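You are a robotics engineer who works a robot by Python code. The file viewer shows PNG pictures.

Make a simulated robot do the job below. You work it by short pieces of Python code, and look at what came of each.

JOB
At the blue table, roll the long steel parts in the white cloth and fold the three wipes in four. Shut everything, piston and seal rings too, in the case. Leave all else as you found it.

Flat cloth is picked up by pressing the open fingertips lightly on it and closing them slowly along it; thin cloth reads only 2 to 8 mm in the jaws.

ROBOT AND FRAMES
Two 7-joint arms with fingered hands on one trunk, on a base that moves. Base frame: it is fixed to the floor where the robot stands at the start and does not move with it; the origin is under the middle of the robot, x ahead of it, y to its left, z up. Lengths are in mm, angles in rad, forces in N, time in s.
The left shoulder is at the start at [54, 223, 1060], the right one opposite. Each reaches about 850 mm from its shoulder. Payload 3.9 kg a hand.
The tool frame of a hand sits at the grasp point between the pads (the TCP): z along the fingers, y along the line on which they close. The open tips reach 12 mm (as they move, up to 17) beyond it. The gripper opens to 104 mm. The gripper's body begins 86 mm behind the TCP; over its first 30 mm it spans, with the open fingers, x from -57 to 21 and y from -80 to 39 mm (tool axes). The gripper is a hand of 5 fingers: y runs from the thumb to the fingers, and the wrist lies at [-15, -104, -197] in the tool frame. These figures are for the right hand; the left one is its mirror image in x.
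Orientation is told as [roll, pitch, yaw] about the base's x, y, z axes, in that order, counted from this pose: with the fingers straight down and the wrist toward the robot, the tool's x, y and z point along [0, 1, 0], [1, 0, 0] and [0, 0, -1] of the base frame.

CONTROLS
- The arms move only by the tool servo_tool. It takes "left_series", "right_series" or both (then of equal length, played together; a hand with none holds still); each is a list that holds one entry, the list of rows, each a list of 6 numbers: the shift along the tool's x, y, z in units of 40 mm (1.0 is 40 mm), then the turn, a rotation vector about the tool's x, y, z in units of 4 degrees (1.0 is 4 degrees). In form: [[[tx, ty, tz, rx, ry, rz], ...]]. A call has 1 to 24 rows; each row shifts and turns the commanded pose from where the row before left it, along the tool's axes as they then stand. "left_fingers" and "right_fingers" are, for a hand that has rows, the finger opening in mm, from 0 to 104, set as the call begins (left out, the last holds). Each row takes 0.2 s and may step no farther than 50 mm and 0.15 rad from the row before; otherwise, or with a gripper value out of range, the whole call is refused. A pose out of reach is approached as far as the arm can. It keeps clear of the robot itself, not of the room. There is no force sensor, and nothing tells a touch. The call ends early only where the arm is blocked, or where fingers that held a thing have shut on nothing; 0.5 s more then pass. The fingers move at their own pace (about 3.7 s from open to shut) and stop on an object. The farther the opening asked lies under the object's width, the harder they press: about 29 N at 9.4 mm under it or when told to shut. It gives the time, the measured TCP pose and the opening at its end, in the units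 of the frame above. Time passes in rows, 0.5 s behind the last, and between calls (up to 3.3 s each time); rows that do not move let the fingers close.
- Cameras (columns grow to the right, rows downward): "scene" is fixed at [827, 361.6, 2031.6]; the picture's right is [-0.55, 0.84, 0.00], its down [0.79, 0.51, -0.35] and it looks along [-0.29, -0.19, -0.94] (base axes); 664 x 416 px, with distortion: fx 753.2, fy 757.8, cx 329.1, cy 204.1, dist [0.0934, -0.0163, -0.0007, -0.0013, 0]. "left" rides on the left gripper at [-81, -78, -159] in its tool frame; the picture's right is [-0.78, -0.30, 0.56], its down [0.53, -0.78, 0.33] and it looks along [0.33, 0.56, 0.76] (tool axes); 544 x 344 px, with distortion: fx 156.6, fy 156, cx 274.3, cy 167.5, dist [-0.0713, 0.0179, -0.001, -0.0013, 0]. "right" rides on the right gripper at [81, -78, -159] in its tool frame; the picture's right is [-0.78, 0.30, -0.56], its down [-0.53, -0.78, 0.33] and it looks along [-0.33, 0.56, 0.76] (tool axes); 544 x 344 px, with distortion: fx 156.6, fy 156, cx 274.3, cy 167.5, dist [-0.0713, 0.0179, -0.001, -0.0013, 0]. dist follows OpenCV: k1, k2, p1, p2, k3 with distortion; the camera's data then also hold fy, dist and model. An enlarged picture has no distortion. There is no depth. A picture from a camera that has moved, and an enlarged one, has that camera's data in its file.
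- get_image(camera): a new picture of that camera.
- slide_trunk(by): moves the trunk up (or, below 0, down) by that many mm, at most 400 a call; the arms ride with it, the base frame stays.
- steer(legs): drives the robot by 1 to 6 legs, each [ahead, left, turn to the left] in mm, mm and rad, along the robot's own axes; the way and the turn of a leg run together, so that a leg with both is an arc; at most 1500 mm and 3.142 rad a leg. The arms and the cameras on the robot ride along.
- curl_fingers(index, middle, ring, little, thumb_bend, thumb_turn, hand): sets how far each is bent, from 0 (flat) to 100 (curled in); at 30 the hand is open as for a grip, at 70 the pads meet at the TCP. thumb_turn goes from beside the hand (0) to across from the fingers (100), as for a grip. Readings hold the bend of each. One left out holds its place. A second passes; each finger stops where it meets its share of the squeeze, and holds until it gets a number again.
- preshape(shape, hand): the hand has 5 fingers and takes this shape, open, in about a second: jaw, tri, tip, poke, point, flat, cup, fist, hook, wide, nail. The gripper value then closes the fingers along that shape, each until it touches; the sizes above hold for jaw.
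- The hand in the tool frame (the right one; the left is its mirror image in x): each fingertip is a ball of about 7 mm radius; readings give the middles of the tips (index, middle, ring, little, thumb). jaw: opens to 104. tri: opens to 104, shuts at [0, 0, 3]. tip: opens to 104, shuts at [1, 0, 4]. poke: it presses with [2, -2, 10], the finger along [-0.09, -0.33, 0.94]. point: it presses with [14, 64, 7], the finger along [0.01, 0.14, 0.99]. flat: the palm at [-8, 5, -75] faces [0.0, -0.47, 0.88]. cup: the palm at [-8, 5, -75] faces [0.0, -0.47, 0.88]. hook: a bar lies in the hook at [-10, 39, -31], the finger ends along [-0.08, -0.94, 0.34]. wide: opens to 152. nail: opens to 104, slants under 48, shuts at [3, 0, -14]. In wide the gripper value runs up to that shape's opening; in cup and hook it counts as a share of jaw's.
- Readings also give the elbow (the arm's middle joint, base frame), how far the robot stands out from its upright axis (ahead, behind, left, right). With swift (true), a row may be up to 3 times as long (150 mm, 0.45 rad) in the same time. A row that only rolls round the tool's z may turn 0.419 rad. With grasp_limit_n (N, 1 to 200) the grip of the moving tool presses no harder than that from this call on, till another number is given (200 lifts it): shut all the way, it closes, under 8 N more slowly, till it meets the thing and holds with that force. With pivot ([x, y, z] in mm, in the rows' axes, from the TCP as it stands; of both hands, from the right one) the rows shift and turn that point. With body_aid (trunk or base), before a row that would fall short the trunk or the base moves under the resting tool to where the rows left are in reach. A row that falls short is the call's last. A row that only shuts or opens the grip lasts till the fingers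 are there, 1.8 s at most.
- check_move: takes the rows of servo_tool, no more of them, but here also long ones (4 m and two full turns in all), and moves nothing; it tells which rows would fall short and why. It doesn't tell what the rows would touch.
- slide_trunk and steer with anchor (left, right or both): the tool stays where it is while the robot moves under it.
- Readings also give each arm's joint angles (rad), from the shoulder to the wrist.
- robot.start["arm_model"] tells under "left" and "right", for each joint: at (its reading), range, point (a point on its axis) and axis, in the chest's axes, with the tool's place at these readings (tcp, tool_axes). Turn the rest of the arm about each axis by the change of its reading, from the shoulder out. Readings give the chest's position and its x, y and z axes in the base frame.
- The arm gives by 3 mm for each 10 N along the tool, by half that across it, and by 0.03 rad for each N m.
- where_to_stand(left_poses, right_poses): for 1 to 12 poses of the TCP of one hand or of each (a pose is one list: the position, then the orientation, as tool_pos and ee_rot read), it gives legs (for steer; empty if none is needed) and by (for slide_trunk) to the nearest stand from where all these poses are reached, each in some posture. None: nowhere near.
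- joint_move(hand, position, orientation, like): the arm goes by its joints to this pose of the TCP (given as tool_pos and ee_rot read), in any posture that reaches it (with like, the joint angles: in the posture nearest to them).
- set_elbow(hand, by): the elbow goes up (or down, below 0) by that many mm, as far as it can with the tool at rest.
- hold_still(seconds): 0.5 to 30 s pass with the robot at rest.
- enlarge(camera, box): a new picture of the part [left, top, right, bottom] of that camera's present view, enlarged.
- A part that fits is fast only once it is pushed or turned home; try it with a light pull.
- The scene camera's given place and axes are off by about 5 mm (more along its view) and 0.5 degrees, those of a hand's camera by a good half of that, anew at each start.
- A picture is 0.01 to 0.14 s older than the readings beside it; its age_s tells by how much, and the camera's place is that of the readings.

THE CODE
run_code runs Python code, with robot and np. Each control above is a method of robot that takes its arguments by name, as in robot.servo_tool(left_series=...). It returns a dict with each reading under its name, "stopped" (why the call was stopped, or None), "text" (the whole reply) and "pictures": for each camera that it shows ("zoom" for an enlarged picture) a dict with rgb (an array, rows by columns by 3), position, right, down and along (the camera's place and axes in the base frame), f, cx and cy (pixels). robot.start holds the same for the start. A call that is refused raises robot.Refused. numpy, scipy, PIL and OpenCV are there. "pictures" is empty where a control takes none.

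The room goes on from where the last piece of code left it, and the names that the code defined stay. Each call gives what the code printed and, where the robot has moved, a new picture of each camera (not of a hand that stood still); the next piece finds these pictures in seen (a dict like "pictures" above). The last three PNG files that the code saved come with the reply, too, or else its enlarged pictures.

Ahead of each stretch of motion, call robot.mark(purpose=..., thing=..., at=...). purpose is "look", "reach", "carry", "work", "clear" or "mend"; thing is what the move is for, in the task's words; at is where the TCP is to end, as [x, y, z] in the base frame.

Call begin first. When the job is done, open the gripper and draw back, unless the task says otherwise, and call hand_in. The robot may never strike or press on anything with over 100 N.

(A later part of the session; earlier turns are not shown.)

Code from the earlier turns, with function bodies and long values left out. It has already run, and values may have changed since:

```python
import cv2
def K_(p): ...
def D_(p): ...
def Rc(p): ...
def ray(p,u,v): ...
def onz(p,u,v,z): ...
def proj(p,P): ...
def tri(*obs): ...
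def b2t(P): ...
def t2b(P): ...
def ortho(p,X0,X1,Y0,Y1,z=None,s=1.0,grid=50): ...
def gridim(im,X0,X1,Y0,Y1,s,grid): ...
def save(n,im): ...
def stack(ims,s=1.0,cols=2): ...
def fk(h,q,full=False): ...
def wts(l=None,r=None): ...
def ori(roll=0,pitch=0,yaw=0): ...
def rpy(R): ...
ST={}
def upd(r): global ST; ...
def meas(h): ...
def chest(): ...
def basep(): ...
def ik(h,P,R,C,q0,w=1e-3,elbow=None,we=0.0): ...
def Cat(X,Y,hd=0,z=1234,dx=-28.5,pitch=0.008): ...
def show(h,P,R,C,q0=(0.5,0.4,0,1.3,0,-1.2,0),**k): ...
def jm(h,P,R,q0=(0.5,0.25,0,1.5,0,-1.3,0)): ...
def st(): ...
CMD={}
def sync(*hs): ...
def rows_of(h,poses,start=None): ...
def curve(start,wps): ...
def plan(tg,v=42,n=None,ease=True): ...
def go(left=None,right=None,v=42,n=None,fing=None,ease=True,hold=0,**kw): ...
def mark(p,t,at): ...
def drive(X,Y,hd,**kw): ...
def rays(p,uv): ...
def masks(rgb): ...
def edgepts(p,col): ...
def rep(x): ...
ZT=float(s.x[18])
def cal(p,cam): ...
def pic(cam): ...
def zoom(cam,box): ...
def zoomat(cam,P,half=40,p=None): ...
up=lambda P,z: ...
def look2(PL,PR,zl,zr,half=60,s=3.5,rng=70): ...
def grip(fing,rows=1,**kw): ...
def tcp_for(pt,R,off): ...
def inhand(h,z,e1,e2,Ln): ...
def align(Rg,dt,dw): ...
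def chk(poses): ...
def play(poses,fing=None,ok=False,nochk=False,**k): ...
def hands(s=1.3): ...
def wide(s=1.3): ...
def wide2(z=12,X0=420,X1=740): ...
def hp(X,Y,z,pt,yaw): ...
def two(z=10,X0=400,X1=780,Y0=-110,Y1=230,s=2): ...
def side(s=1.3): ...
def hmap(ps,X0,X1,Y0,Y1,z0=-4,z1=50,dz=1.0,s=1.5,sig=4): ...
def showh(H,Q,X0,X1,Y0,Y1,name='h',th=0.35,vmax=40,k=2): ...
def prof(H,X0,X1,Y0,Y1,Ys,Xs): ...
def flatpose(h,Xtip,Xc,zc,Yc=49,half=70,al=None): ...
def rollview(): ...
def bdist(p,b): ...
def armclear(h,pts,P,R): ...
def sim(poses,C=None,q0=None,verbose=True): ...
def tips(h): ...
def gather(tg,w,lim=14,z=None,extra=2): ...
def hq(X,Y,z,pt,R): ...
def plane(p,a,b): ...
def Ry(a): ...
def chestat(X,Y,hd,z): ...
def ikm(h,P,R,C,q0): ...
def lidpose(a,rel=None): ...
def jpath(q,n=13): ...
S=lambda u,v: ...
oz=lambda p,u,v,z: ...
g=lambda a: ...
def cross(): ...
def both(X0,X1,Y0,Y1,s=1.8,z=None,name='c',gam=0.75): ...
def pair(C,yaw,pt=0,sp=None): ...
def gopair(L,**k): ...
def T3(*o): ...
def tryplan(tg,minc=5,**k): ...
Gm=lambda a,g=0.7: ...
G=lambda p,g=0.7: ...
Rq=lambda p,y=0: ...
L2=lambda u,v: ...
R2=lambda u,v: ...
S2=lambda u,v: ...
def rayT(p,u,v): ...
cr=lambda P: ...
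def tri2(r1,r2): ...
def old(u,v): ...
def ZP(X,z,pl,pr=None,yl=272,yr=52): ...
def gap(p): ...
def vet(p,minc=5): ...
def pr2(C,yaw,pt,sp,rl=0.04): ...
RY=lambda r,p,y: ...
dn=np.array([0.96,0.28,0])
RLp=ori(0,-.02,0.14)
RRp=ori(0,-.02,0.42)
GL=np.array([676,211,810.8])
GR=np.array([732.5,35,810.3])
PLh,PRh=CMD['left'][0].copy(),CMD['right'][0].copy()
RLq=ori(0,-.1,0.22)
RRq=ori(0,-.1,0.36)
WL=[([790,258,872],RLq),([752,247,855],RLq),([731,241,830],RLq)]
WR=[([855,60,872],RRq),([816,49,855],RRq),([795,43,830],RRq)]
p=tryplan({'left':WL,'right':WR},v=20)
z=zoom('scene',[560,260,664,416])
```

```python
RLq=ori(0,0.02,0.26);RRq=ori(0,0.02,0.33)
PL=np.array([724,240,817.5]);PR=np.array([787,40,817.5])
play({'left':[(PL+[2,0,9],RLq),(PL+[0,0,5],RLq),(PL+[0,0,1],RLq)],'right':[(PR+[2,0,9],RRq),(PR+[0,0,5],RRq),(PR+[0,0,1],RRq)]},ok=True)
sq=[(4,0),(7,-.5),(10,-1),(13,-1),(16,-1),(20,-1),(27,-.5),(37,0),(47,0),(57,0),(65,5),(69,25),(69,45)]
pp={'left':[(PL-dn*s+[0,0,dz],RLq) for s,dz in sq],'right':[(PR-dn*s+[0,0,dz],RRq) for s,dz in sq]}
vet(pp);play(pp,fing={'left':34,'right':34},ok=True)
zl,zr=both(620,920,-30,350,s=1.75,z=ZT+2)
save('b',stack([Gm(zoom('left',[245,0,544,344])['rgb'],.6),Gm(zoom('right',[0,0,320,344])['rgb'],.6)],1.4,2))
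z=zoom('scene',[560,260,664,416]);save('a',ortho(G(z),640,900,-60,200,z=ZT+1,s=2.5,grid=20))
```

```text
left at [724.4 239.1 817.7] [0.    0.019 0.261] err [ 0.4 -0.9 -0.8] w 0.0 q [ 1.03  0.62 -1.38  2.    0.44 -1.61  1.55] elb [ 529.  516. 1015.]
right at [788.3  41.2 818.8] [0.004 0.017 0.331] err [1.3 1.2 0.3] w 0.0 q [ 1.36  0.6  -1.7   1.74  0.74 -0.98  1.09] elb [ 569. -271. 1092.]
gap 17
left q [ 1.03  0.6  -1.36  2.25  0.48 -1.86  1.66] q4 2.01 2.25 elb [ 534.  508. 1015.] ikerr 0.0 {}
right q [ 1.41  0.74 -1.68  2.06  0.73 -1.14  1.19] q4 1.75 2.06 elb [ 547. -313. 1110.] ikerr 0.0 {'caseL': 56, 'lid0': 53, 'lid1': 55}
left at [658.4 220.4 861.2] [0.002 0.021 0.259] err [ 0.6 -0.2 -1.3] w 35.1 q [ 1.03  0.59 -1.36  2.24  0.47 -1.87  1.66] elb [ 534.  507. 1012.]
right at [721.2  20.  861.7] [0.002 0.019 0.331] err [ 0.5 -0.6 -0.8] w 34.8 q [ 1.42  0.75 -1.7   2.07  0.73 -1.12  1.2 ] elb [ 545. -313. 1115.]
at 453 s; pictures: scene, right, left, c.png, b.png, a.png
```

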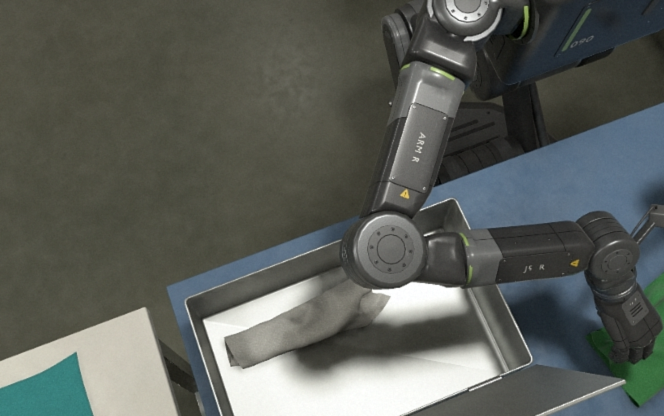

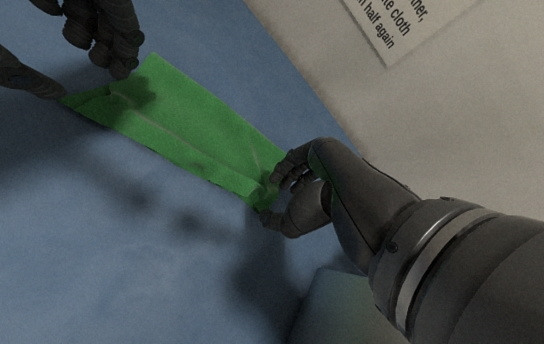

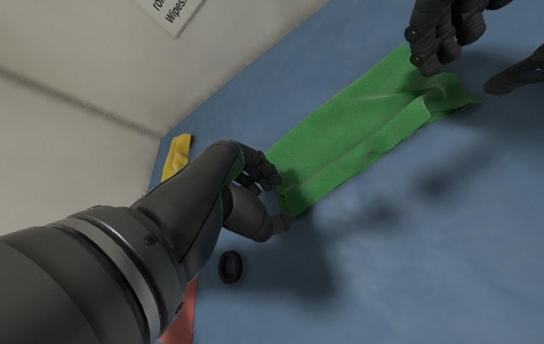

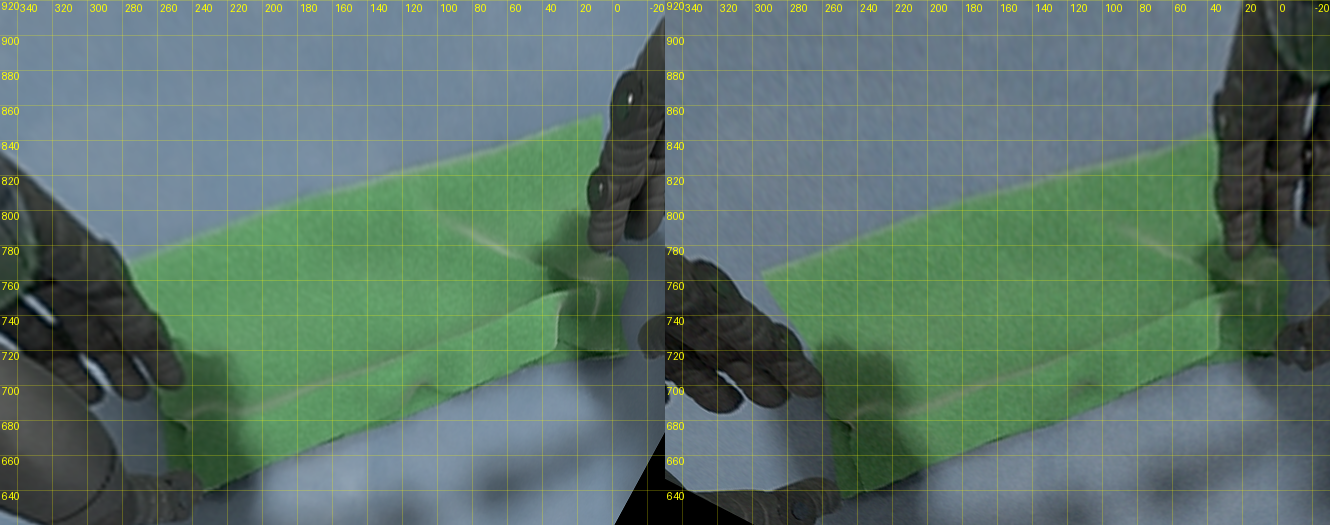

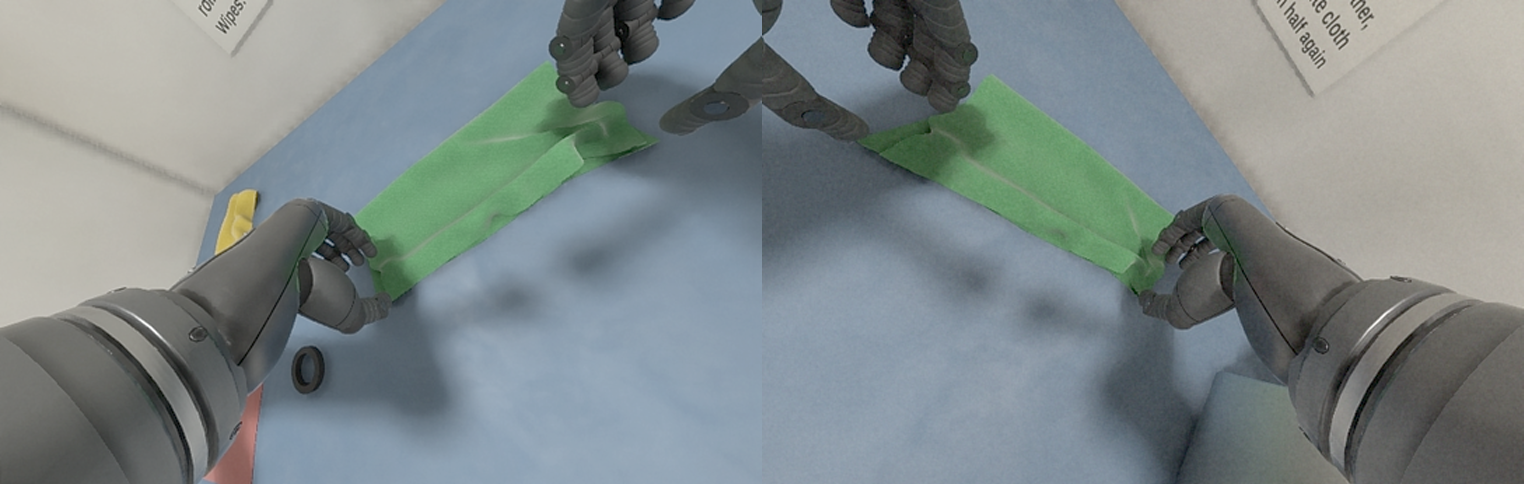

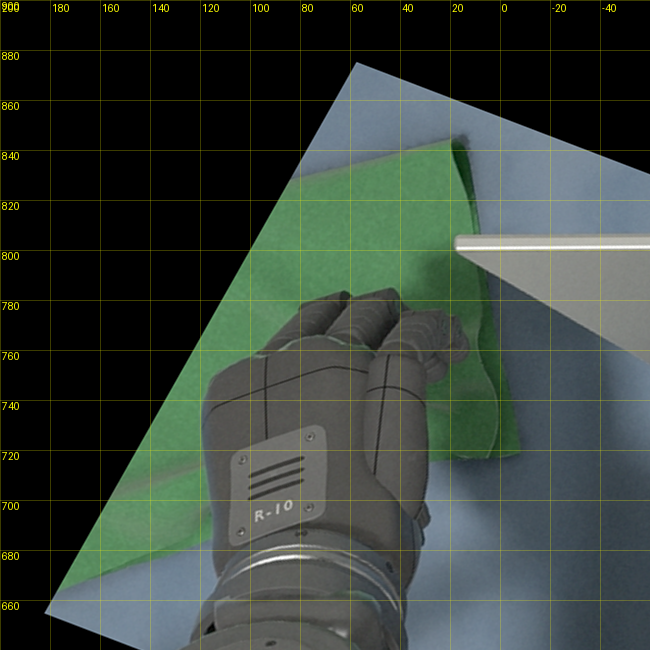

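```python
R2f=ori(0,0,1.876);P2=np.array([737,136,811.0])
tg={'left':[([655,300,890],ori(0,0,.1)),([670,420,900],ori(0,0,-.2))],'right':[([728,70,878],ori(0,0,1.0)),(P2+[0,0,30],R2f)]}
p=tryplan(tg,v=40);mark('reach','green wipe',P2);play(p,fing={'right':52},ok=True)
print(tips('right'))
zr=zoom('right',[60,40,420,344]);zl=zoom('left',[280,0,544,260])
save('c',np.hstack([ortho(G(zl),600,890,-40,320,z=ZT+3,s=1.8,grid=20),ortho(G(zr),600,890,-40,320,z=ZT+3,s=1.8,grid=20)]))
```

```text
gap 28
left q [ 1.05  1.44 -1.23  2.26  0.93 -0.95  0.79] q4 2.26 2.4 elb [ 352.  661. 1139.] ikerr 0.0 {}
right q [ 1.35  0.34 -1.56  1.32  1.91 -1.07 -1.07] q4 1.32 2.05 elb [ 602. -198. 1083.] ikerr 0.0 {'lid0': 43, 'lid1': 28, 'lid2': 37, 'lid3': 65}
left at [670.9 420.2 898.5] [ 0.005  0.002 -0.196] err [ 0.9  0.2 -1.5] w 35.1 q [ 1.03  1.42 -1.2   2.26  0.92 -0.97  0.8 ] elb [ 355.  662. 1135.]
right at [737.3 135.4 840.7] [ 0.003 -0.002  1.874] err [ 0.3 -0.6 -0.3] w 51.3 q [ 1.38  0.36 -1.6   1.32  1.95 -1.04 -1.09] elb [ 602. -199. 1091.]
[[721.5 165.5 836.4]
 [738.3 170.  837. ]
 [753.1 175.8 840.5]
 [766.6 181.7 852. ]
 [748.  103.1 837.9]]
at 457 s; pictures: scene, right, left, c.png
```

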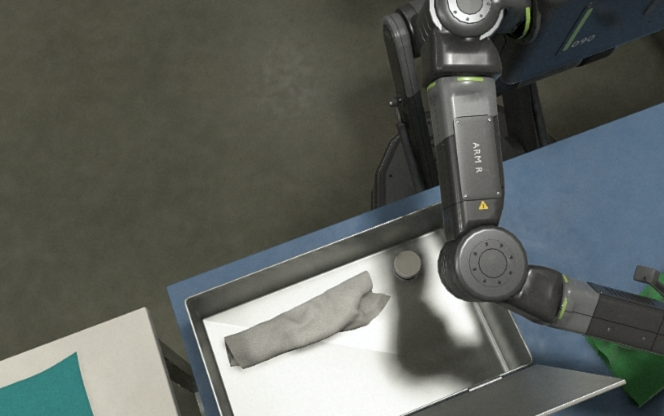

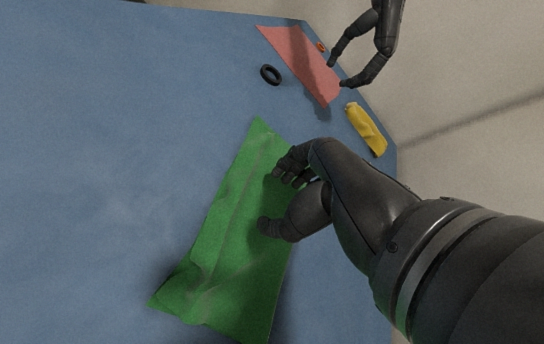

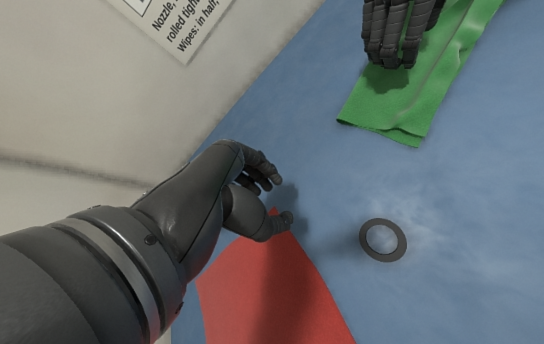

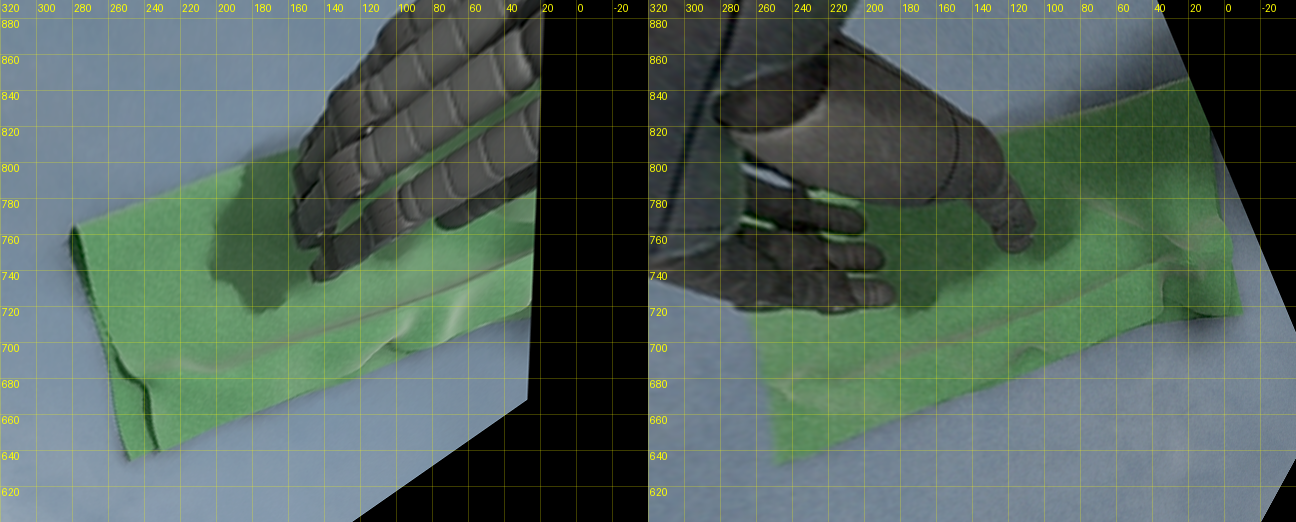

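```python
import inspect
st()
```

```text
left [670.9 420.2 898.5] [ 0.005  0.002 -0.196] w 35.1 q [ 1.03  1.42 -1.2   2.26  0.92 -0.97  0.8 ] elb [ 355.  662. 1135.]
right [737.3 135.4 840.7] [ 0.003 -0.002  1.874] w 51.3 q [ 1.38  0.36 -1.6   1.32  1.95 -1.04 -1.09] elb [ 602. -199. 1091.]
base [272.018 118.623   0.003] chest [ 257.  120. 1167.] out [570.0, 380.0, 620.0, 380.0] t 457.1 stopped None
at 457 s; pictures: none, as the robot has not moved
```

```python
ps=pic('scene')
save('a',ortho(G(ps),380,1000,-650,350,s=1.0,grid=50))
both(600,900,-60,340,s=1.6)
```

```text
at 457 s; pictures: a.png, c.png
```

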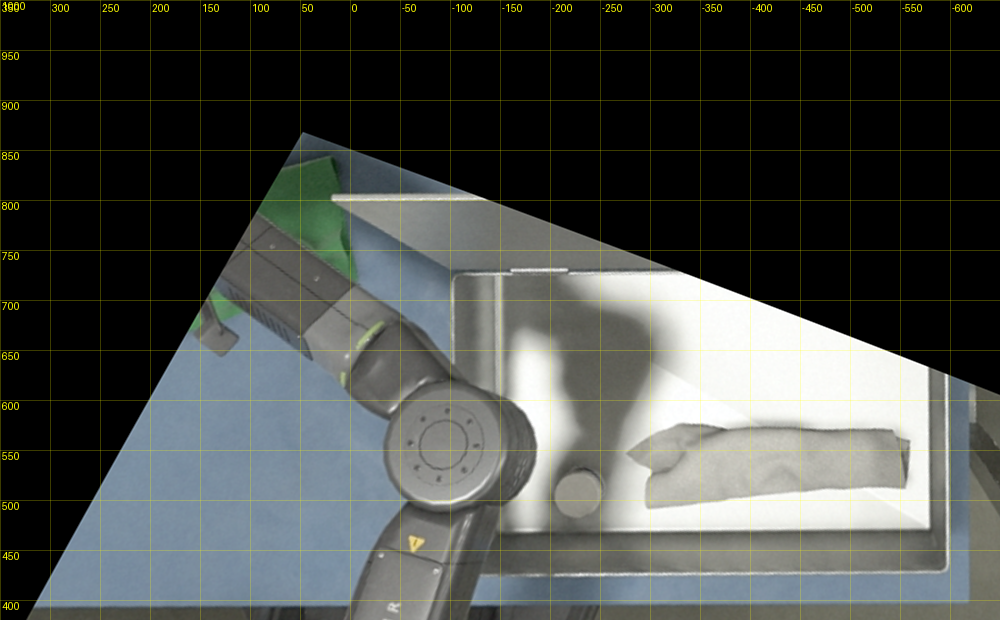

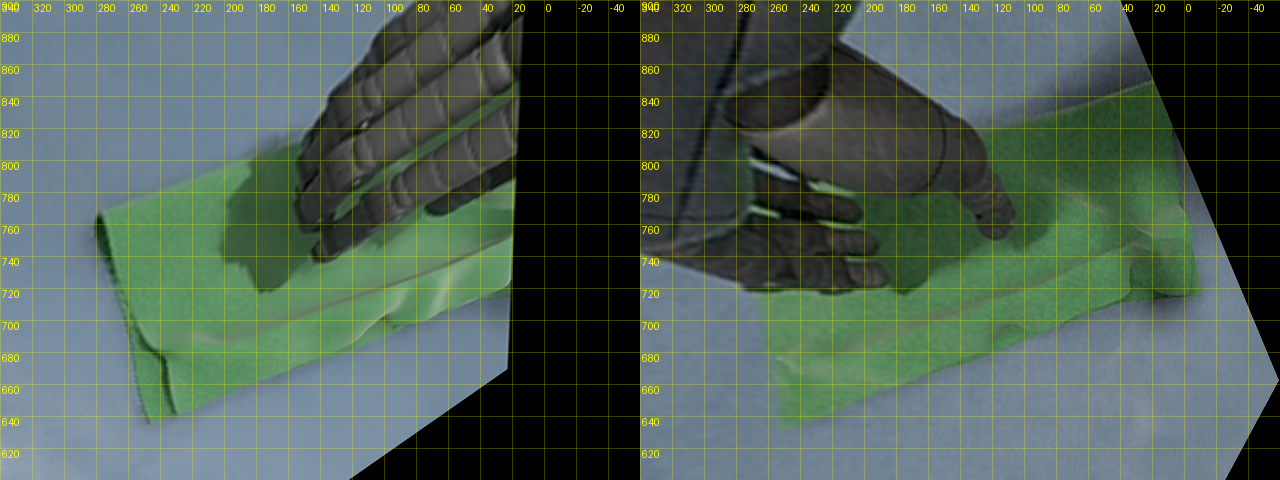

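```python
R2f=ori(0,0,1.876);P2=np.array([737,136,811.])
mark('reach','green wipe',P2)
go(right=[(P2,R2f)],v=15)
st()
r=grip({'right':0},rows=3,grasp_limit_n=14,ok=True)
st()
both(600,900,-60,340,s=1.6)
a=zoomat('left',meas('right')[0]-[0,0,10],90);b=zoomat('right',meas('right')[0]-[0,0,10],90)
save('b',Gm(np.array(stack([a['rgb'],b['rgb']],1.2,2))))
```

```text
right at [737.2 135.7 812.6] [ 0.002 -0.004  1.875] err [ 0.2 -0.3  1.6] w 51.6 q [ 1.33  0.34 -1.62  1.27  1.95 -1.01 -1.14] elb [ 600. -193. 1078.]
left [670.2 420.  898.8] [ 0.005  0.    -0.198] w 35.1 q [ 1.03  1.42 -1.21  2.26  0.91 -0.97  0.8 ] elb [ 355.  663. 1135.]
right [737.2 135.7 812.6] [ 0.002 -0.004  1.875] w 51.6 q [ 1.33  0.34 -1.62  1.27  1.95 -1.01 -1.14] elb [ 600. -193. 1078.]
base [272.018 118.623   0.003] chest [ 256.  120. 1168.] out [570.0, 380.0, 620.0, 380.0] t 458.1 stopped None
right at [738.1 135.5 813.6] [ 0.    -0.002  1.874] err [ 1.1 -0.5  2.6] w 0.0 q [ 1.34  0.34 -1.62  1.27  1.95 -1.01 -1.14] elb [ 600. -193. 1078.]
left [670.2 419.1 898.5] [ 0.003  0.002 -0.198] w 35.1 q [ 1.03  1.42 -1.21  2.27  0.91 -0.97  0.81] elb [ 355.  663. 1135.]
right [738.1 135.5 813.6] [ 0.    -0.002  1.874] w 0.0 q [ 1.34  0.34 -1.62  1.27  1.95 -1.01 -1.14] elb [ 600. -193. 1078.]
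base [272.018 118.623   0.003] chest [ 257.  120. 1168.] out [570.0, 380.0, 620.0, 380.0] t 461.4 stopped None
at 461 s; pictures: scene, right, c.png, b.png
```

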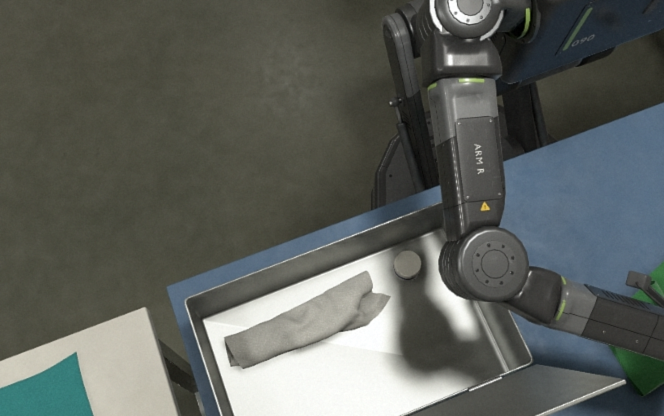

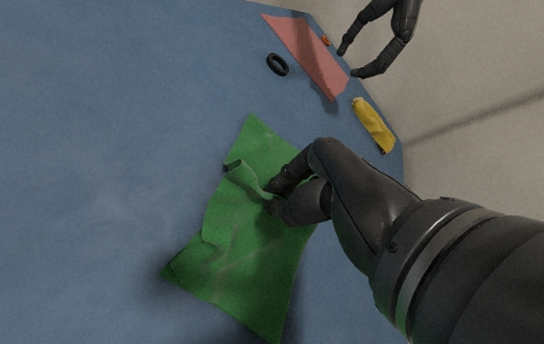

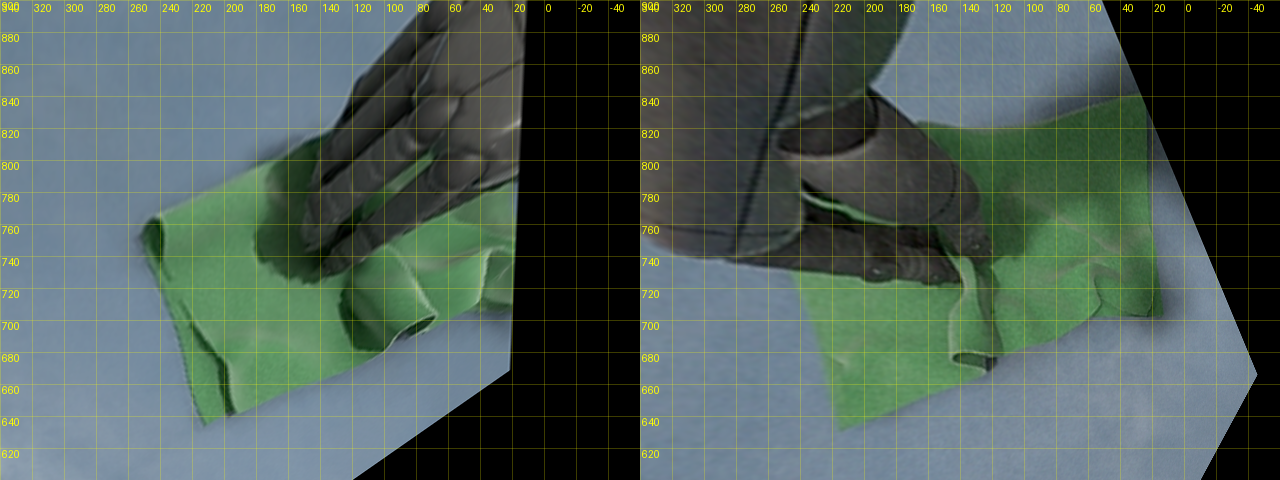

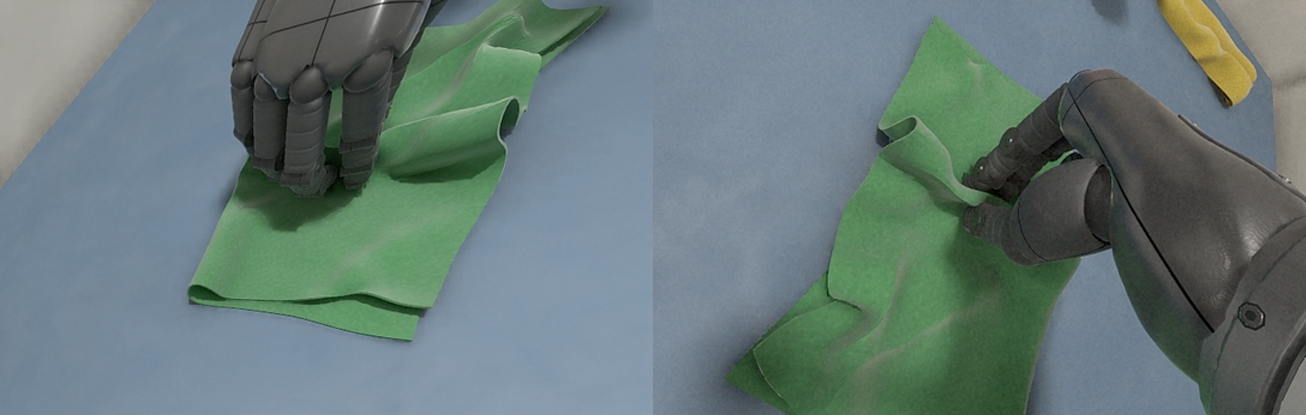

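```python
mark('work','green wipe',(737,133,990))
p=tryplan({'right':[((737,134,900),R2f),((737,133,990),ori(0,0,1.80))]},v=22)
play(p)
st()
a=zoomat('left',meas('right')[0]-[0,0,70],130);b=zoomat('right',meas('right')[0]-[0,0,70],130)
save('b',Gm(np.array(stack([a['rgb'],b['rgb']],1.2,2))))
for h in ['right']:
    print([ (j['range']) for j in robot.start['arm_model'][h]['joints']] if 'joints' in robot.start['arm_model'][h] else robot.start['arm_model'][h])
```

```text
gap 212
right q [ 1.63  0.41 -1.53  1.44  2.05 -1.17 -0.85] q4 1.29 1.44 elb [ 605. -216. 1172.] ikerr 0.0 {'lid0': 40, 'lid1': 30, 'lid2': 37, 'lid3': 48}
right at [737.5 131.7 989.6] [0.002 0.002 1.799] err [ 0.5 -1.3 -0.4] w 0.0 q [ 1.62  0.42 -1.51  1.45  2.04 -1.18 -0.84] elb [ 604. -218. 1169.]
left [670.5 419.3 898.4] [ 0.005  0.002 -0.198] w 35.1 q [ 1.03  1.42 -1.2   2.27  0.92 -0.97  0.81] elb [ 355.  663. 1134.]
right [737.5 131.7 989.6] [0.002 0.002 1.799] w 0.0 q [ 1.62  0.42 -1.51  1.45  2.04 -1.18 -0.84] elb [ 604. -218. 1169.]
base [272.018 118.623   0.003] chest [ 257.  120. 1166.] out [560.0, 380.0, 620.0, 400.0] t 463.8 stopped None
{'at': [2.3356, 0.22427, -1.36363, 1.65876, -1.58755, 1.77151, -1.71182], 'range': [[-1.15192, 2.96706], [-0.40143, 2.56563], [-2.56563, 2.56563], [0.03491, 2.51327], [-2.86234, 2.86234], [-2.00713, 2.00713], [-3.00197, 3.00197]], 'point': [[39.2, -155.7, 0.2], [39.3, -225.2, 0.1], [108.4, -247.1, 66.4], [269.9, -279.3, 227.3], [279.3, -188.3, 264.5], [269.4, 11.1, 314.0], [308.9, 11.2, 275.7]], 'axis': [[0.0003, -1.0, -0.002], [0.6929, 0.0016, -0.721], [0.703, -0.2235, 0.6751], [-0.711, -0.2021, 0.6735], [-0.0478, 0.9695, 0.2405], [-0.6896, 0.1421, -0.7101], [0.7177, 0.0025, -0.6964]], 'slides': [False, False, False, False, False, False, False], 'tcp': [403.0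, 26.7, 135.2], 'tool_axes': [[-0.0007, 1.0, 0.0029], [0.9881, 0.0003, 0.1541], [0.1541, 0.0029, -0.9881]]}
at 464 s; pictures: scene, right, b.png
```

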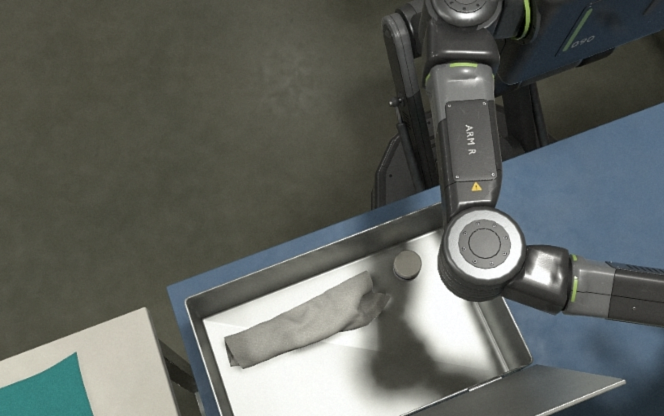

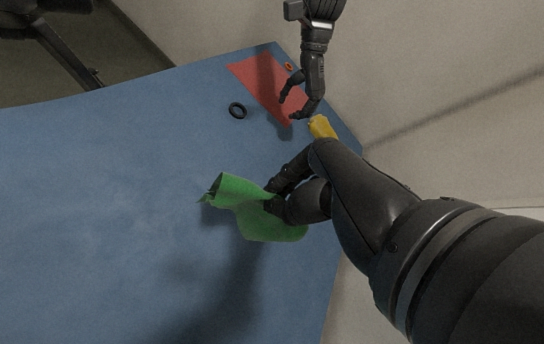

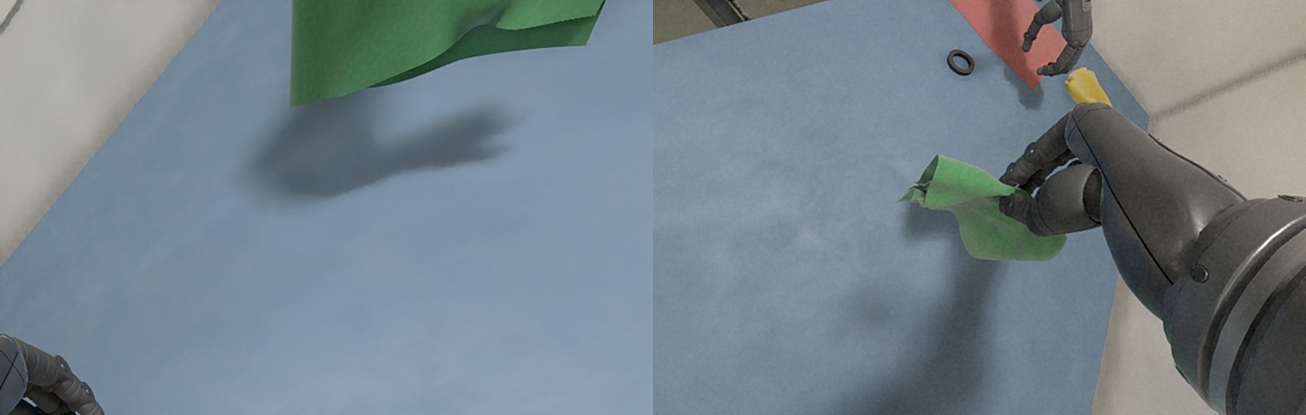

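```python
l=pic('left');save('a',cv2.resize(Gm(l['rgb']),None,fx=2,fy=2,interpolation=cv2.INTER_CUBIC))
b=zoom('right',[180,140,330,260]);save('b',Gm(b['rgb']))
```

```text
at 465 s; pictures: a.png, b.png
```

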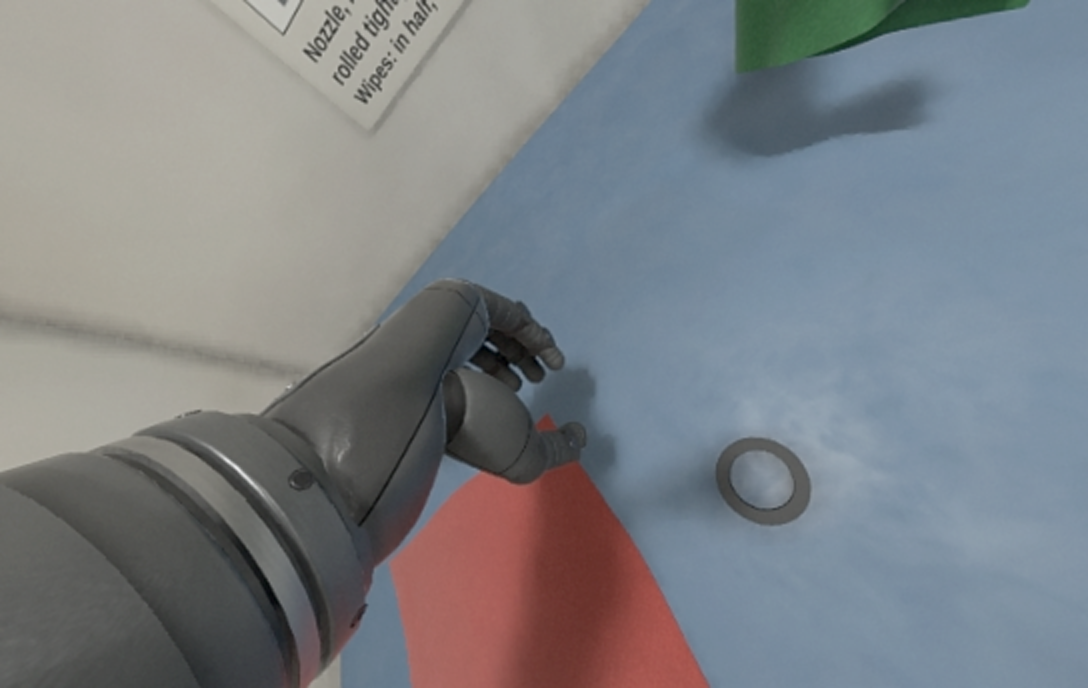

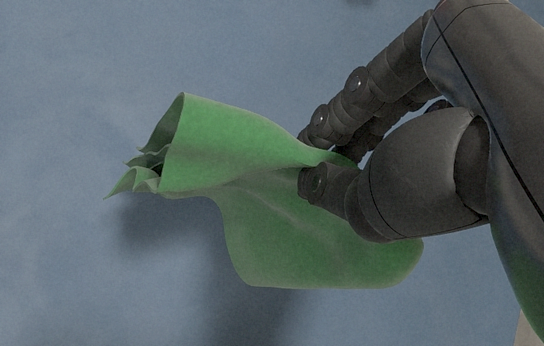

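```python
Yw=1.57
def drapepath(X,Y0,L=128,zf=803,yaw=1.57,p0=0.35,p1=0.75,zend=822):
    d=np.array([np.cos(yaw),np.sin(yaw),0]);out=[]
    for th in np.radians([0,20,40,60,75,88]):
        s=L*np.sin(th);z=zend+(zf+L-zend)*np.cos(th)
        out.append((np.array([X,Y0,z])+d*s,ori(0,p0+(p1-p0)*th/np.radians(88),yaw)))
    return out
dp=drapepath(645,-555)
way=[((680,90,1075),ori(0,0.05,1.65)),((640,-60,1110),ori(0,0.1,Yw)),((635,-300,1110),ori(0,0.2,Yw)),((640,-470,1060),ori(0,0.3,Yw)),((645,-550,965),ori(0,0.38,Yw))]
try:
    p=tryplan({'right':way},v=42)
    print(len(p['right']))
except Exception as e: print(e)
q=None
C=chest();q=np.array(ST['right_joint angles'],float)
for P,R in plan({'right':way+dp},v=42)['right']:
    q,e,pts=ik('right',P,R,C,q,w=2e-3)
    cl=armclear('right',pts,np.array(P,float),R)
    print(np.round(P),q.round(2),round(e,1),pts[3].round(),{k:v for k,v in cl.items() if v<50})
```

```text
gap 208
right q [ 1.68  1.31 -1.58  0.83  1.78 -1.74 -2.02] q4 0.83 1.94 elb [ 401. -416. 1171.] ikerr 0.0 {'lid0': 50, 'lid1': 38, 'lid2': 50, 'lid3': 51}
21
[ 721.  127. 1016.] [ 1.68  0.45 -1.51  1.54  2.03 -1.17 -0.73] 0.0 [ 600. -229. 1185.] {}
[ 698.  112. 1051.] [ 1.76  0.52 -1.5   1.66  2.04 -1.18 -0.6 ] 0.0 [ 589. -250. 1208.] {}
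[ 681.   91. 1074.] [ 1.82  0.59 -1.49  1.75  2.05 -1.2  -0.49] 0.0 [ 574. -271. 1223.] {}
[ 667.   63. 1088.] [ 1.85  0.68 -1.47  1.83  2.07 -1.24 -0.47] 0.0 [ 557. -295. 1229.] {}
[ 654.   24. 1099.] [ 1.88  0.79 -1.45  1.89  2.1  -1.29 -0.48] 0.0 [ 533. -324. 1230.] {}
[ 644.  -20. 1107.] [ 1.9   0.91 -1.44  1.93  2.14 -1.35 -0.51] 0.0 [ 505. -352. 1227.] {}
[ 640.  -62. 1110.] [ 1.9   1.02 -1.43  1.94  2.16 -1.42 -0.57] 0.0 [ 478. -373. 1221.] {}
[ 638. -102. 1110.] [ 1.9   1.1  -1.42  1.92  2.17 -1.49 -0.66] 0.0 [ 456. -388. 1214.] {}
[ 637. -143. 1110.] [ 1.91  1.18 -1.42  1.88  2.18 -1.56 -0.75] 0.0 [ 435. -400. 1208.] {}
[ 636. -185. 1110.] [ 1.91  1.24 -1.42  1.83  2.17 -1.64 -0.84] 0.0 [ 416. -409. 1203.] {}
[ 635. -226. 1110.] [ 1.91  1.3  -1.42  1.77  2.16 -1.72 -0.94] 0.0 [ 400. -415. 1199.] {}
[ 635. -267. 1110.] [ 1.91  1.33 -1.42  1.69  2.13 -1.79 -1.04] 0.0 [ 389. -419. 1196.] {}
[ 635. -308. 1110.] [ 1.92  1.36 -1.42  1.59  2.1  -1.86 -1.15] 0.0 [ 381. -421. 1194.] {}
[ 636. -349. 1105.] [ 1.92  1.37 -1.43  1.49  2.04 -1.92 -1.27] 0.0 [ 377. -423. 1192.] {}
[ 637. -391. 1094.] [ 1.91  1.38 -1.44  1.38  1.97 -1.95 -1.4 ] 0.0 [ 375. -423. 1190.] {}
[ 638. -431. 1079.] [ 1.89  1.38 -1.46  1.26  1.9  -1.96 -1.54] 0.0 [ 376. -423. 1189.] {}
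[ 640. -466. 1062.] [ 1.87  1.37 -1.49  1.15  1.84 -1.95 -1.68] 0.0 [ 380. -422. 1187.] {}
[ 642. -498. 1040.] [ 1.84  1.35 -1.51  1.03  1.79 -1.92 -1.8 ] 0.0 [ 386. -421. 1185.] {}
[ 644. -528. 1008.] [ 1.78  1.33 -1.55  0.91  1.77 -1.85 -1.93] 0.0 [ 395. -418. 1181.] {'lid1': 48}
[ 645. -548.  971.] [ 1.7   1.31 -1.57  0.83  1.78 -1.76 -2.02] 0.0 [ 401. -416. 1173.] {'lid1': 38}
[ 645. -555.  931.] [ 1.59  1.28 -1.59  0.74  1.85 -1.69 -2.1 ] 0.0 [ 411. -413. 1162.] {'lid0': 32, 'lid1': 38, 'lid2': 40}
[ 645. -515.  925.] [ 1.59  1.39 -1.59  1.11  1.79 -1.58 -1.85] 0.0 [ 375. -424. 1162.] {'lid0': 29, 'lid1': 38, 'lid2': 40}
[ 645. -477.  909.] [ 1.57  1.44 -1.62  1.36  1.71 -1.49 -1.66] 0.0 [ 361. -427. 1160.] {'caseF': 48, 'lid0': 26, 'lid1': 38, 'lid2': 39}
[ 645. -447.  881.] [ 1.52  1.43 -1.66  1.52  1.6  -1.39 -1.49] 0.0 [ 362. -427. 1157.] {'caseF': 29, 'lid0': 26, 'lid1': 33, 'lid2': 39}
[ 645. -430.  844.] [ 1.46  1.4  -1.71  1.6   1.47 -1.29 -1.34] 0.0 [ 373. -424. 1150.] {'caseF': 20, 'lid0': 26, 'lid1': 27, 'lid2': 39}
[ 645. -427.  826.] [ 1.43  1.37 -1.74  1.61  1.41 -1.25 -1.28] 0.0 [ 381. -422. 1146.] {'caseF': 20, 'lid0': 24, 'lid1': 27, 'lid2': 44}
at 465 s; pictures: scene
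```

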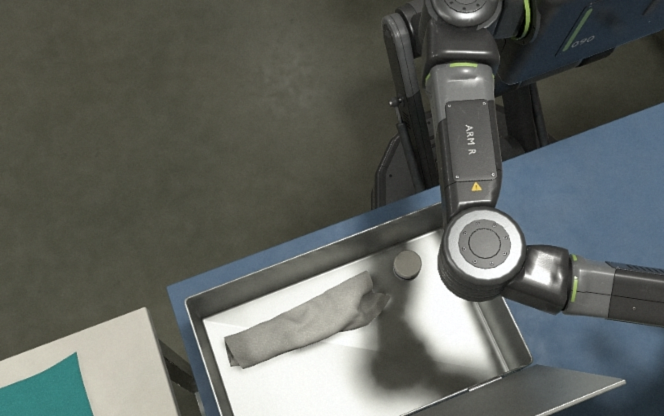

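```python
way=[((680,90,1075),ori(0,0.05,1.65)),((640,-60,1110),ori(0,0.1,Yw)),((635,-230,1100),ori(0,0.2,Yw)),((640,-400,1030),ori(0,0.3,Yw)),((645,-535,970),ori(0,0.38,Yw))]
mark('carry','green wipe',(645,-427,822))
p=tryplan({'right':way},v=40)
play(p);st()
b=zoom('right',[130,100,370,300]);save('b',Gm(b['rgb']))
a=zoomat('scene',meas('right')[0]-[0,0,70],150);save('a',Gm(a['rgb']))
```

```text
gap 208
right q [ 1.71  1.34 -1.59  0.93  1.79 -1.74 -1.95] q4 0.93 1.93 elb [ 391. -420. 1173.] ikerr 0.0 {'lid0': 53, 'lid1': 38, 'lid2': 50, 'lid3': 51}
right at [ 645.2 -536.2  968.8] [-0.004  0.379  1.565] err [ 0.2 -1.2 -1.2] w 0.0 q [ 1.7   1.34 -1.59  0.92  1.79 -1.73 -1.96] elb [ 391. -419. 1174.]
left [669.6 417.7 899.3] [ 0.007  0.002 -0.198] w 35.1 q [ 1.06  1.42 -1.24  2.26  0.91 -0.97  0.81] elb [ 355.  663. 1136.]
right [ 645.2 -536.2  968.8] [-0.004  0.379  1.565] w 0.0 q [ 1.7   1.34 -1.59  0.92  1.79 -1.73 -1.96] elb [ 391. -419. 1174.]
base [272.018 118.623   0.003] chest [ 256.  117. 1167.] out [460.0, 380.0, 610.0, 740.0] t 470.4 stopped None
at 471 s; pictures: scene, right, b.png, a.png
```

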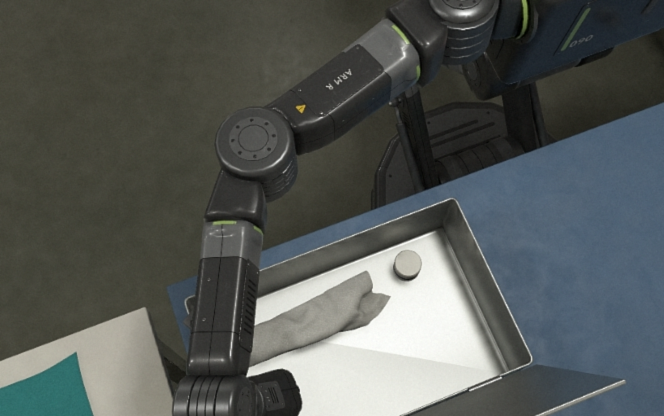

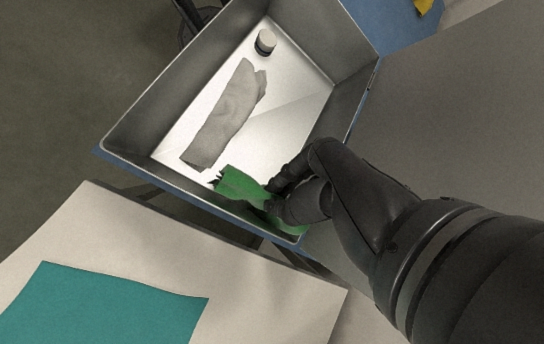

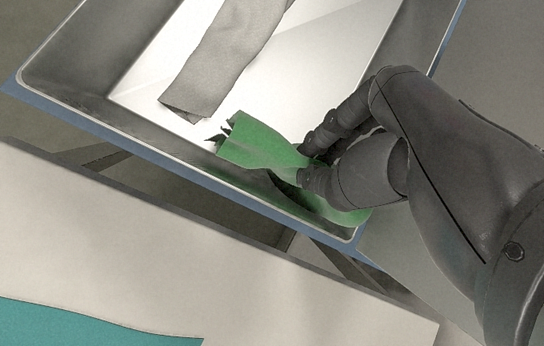

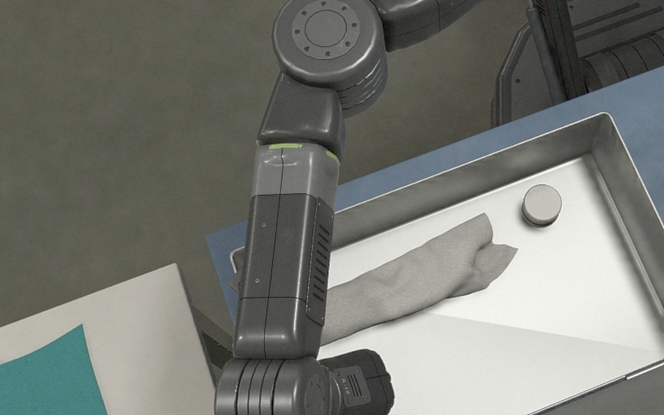

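```python
for nm,(u,v) in {'crease':(372,212),'neartop':(238,112),'neartop2':(216,150),'corner':(205,141),'corner2':(220,128)}.items():
    print(nm,[np.round(oz(b,u,v,z)) for z in (965,940,900,860,830)])
c=zoom('right',[200,150,330,250]);save('b',Gm(c['rgb']))
```

```text
crease [array([ 715., -547.,  965.]), array([ 737., -547.,  940.]), array([ 772., -546.,  900.]), array([ 806., -545.,  860.]), array([ 832., -545.,  830.])]
neartop [array([ 578., -534.,  965.]), array([ 580., -532.,  940.]), array([ 584., -528.,  900.]), array([ 588., -524.,  860.]), array([ 590., -521.,  830.])]
neartop2 [array([ 580., -563.,  965.]), array([ 582., -564.,  940.]), array([ 586., -567.,  900.]), array([ 590., -570.,  860.]), array([ 593., -572.,  830.])]
corner [array([ 571., -561.,  965.]), array([ 572., -562.,  940.]), array([ 574., -565.,  900.]), array([ 576., -567.,  860.]), array([ 577., -569.,  830.])]
corner2 [array([ 574., -549.,  965.]), array([ 576., -549.,  940.]), array([ 578., -549.,  900.]), array([ 581., -548.,  860.]), array([ 583., -548.,  830.])]
at 471 s; pictures: b.png
```

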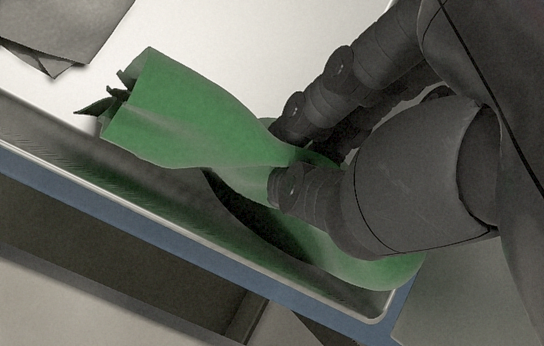

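```python
dp=drapepath(641,-545,L=128,p0=0.42,p1=0.75,zend=823)
p=tryplan({'right':dp},v=20)
play(p);st()
b=zoom('right',[130,110,370,330]);save('b',Gm(b['rgb']))
save('c',ortho(G(b),540,760,-620,-340,z=806,s=2.5,grid=20))
```

```text
gap 650
right q [ 1.46  1.37 -1.77  1.65  1.4  -1.25 -1.23] q4 0.92 1.65 elb [ 380. -425. 1147.] ikerr 0.0 {'caseR': 64, 'caseF': 24, 'lid0': 28, 'lid1': 31, 'lid2': 43, 'lid3': 53}
right at [ 641.1 -418.1  825.6] [0.    0.747 1.57 ] err [-0.  -1.1 -1.2] w 0.0 q [ 1.48  1.37 -1.81  1.65  1.41 -1.24 -1.25] elb [ 380. -422. 1150.]
left [669.6 418.2 899.2] [ 0.005  0.    -0.198] w 35.1 q [ 1.06  1.42 -1.24  2.27  0.91 -0.97  0.81] elb [ 355.  663. 1136.]
right [ 641.1 -418.1  825.6] [0.    0.747 1.57 ] w 0.0 q [ 1.48  1.37 -1.81  1.65  1.41 -1.24 -1.25] elb [ 380. -422. 1150.]
base [272.018 118.623   0.003] chest [ 256.  118. 1167.] out [460.0, 380.0, 610.0, 600.0] t 474.8 stopped None
at 475 s; pictures: scene, right, b.png, c.png
```

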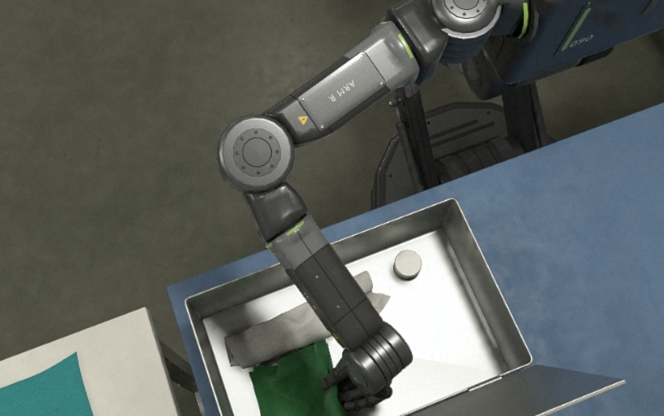

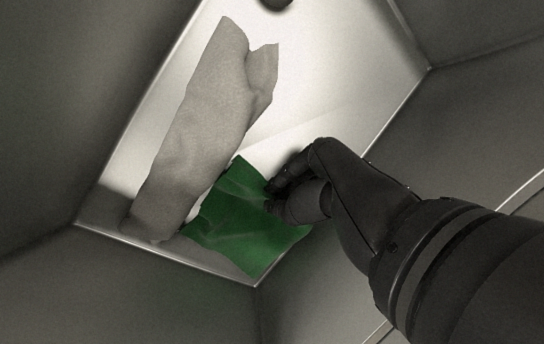

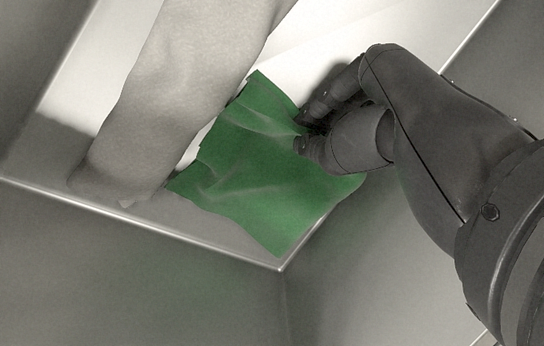

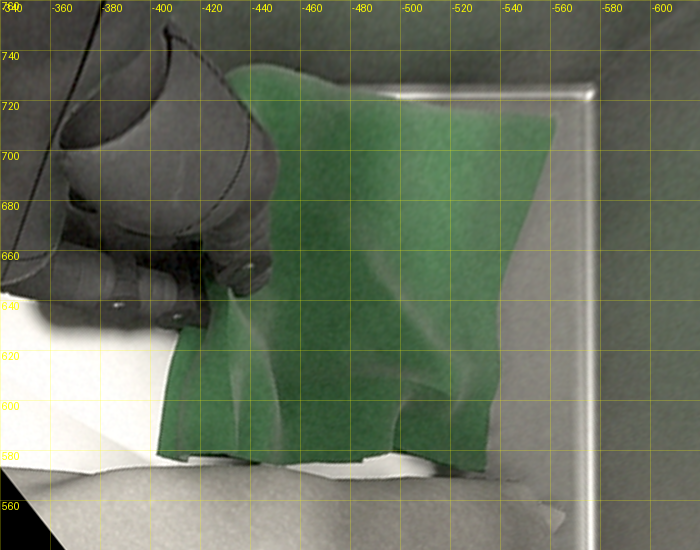

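```python
P,R=CMD['right'];P=np.array(P)
mark('clear','green wipe',(630,-330,960))
play({'right':[(P+[0,1,1],R),(P+[0,2,2],R),(P+[0,3,3],R)]},fing={'right':22},ok=True)
P,R=CMD['right'];P=np.array(P)
p=tryplan({'right':[(P-R[:,2]*45,R),((632,-345,935),ori(0,0.5,1.45))]},v=25)
play(p,ok=True);st()
b=zoom('right',[130,130,370,344]);save('b',Gm(b['rgb']))
save('c',ortho(G(b),540,760,-620,-340,z=806,s=2.5,grid=20))
```

```text
right at [ 640.9 -415.7  828.5] [-0.002  0.747  1.57 ] err [-0.2 -1.6 -1.3] w 21.6 q [ 1.49  1.37 -1.8   1.66  1.41 -1.25 -1.24] elb [ 379. -422. 1151.]
gap 616
right q [ 1.67  1.45 -1.65  1.8   1.7  -1.48 -1.1 ] q4 1.7 1.8 elb [ 357. -430. 1166.] ikerr 0.0 {'caseF': 24, 'lid0': 30, 'lid1': 31, 'lid2': 43, 'lid3': 58}
right at [ 631.8 -346.9  933.3] [0.002 0.497 1.45 ] err [-0.2 -1.9 -1.7] w 21.6 q [ 1.63  1.45 -1.61  1.79  1.7  -1.48 -1.12] elb [ 356. -428. 1166.]
left [669.6 418.1 899.2] [ 0.005  0.    -0.198] w 35.1 q [ 1.06  1.42 -1.24  2.27  0.91 -0.97  0.81] elb [ 355.  663. 1136.]
right [ 631.8 -346.9  933.3] [0.002 0.497 1.45 ] w 21.6 q [ 1.63  1.45 -1.61  1.79  1.7  -1.48 -1.12] elb [ 356. -428. 1166.]
base [272.018 118.623   0.003] chest [ 256.  118. 1167.] out [460.0, 380.0, 610.0, 610.0] t 477.9 stopped None
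at 478 s; pictures: scene, right, b.png, c.png
```

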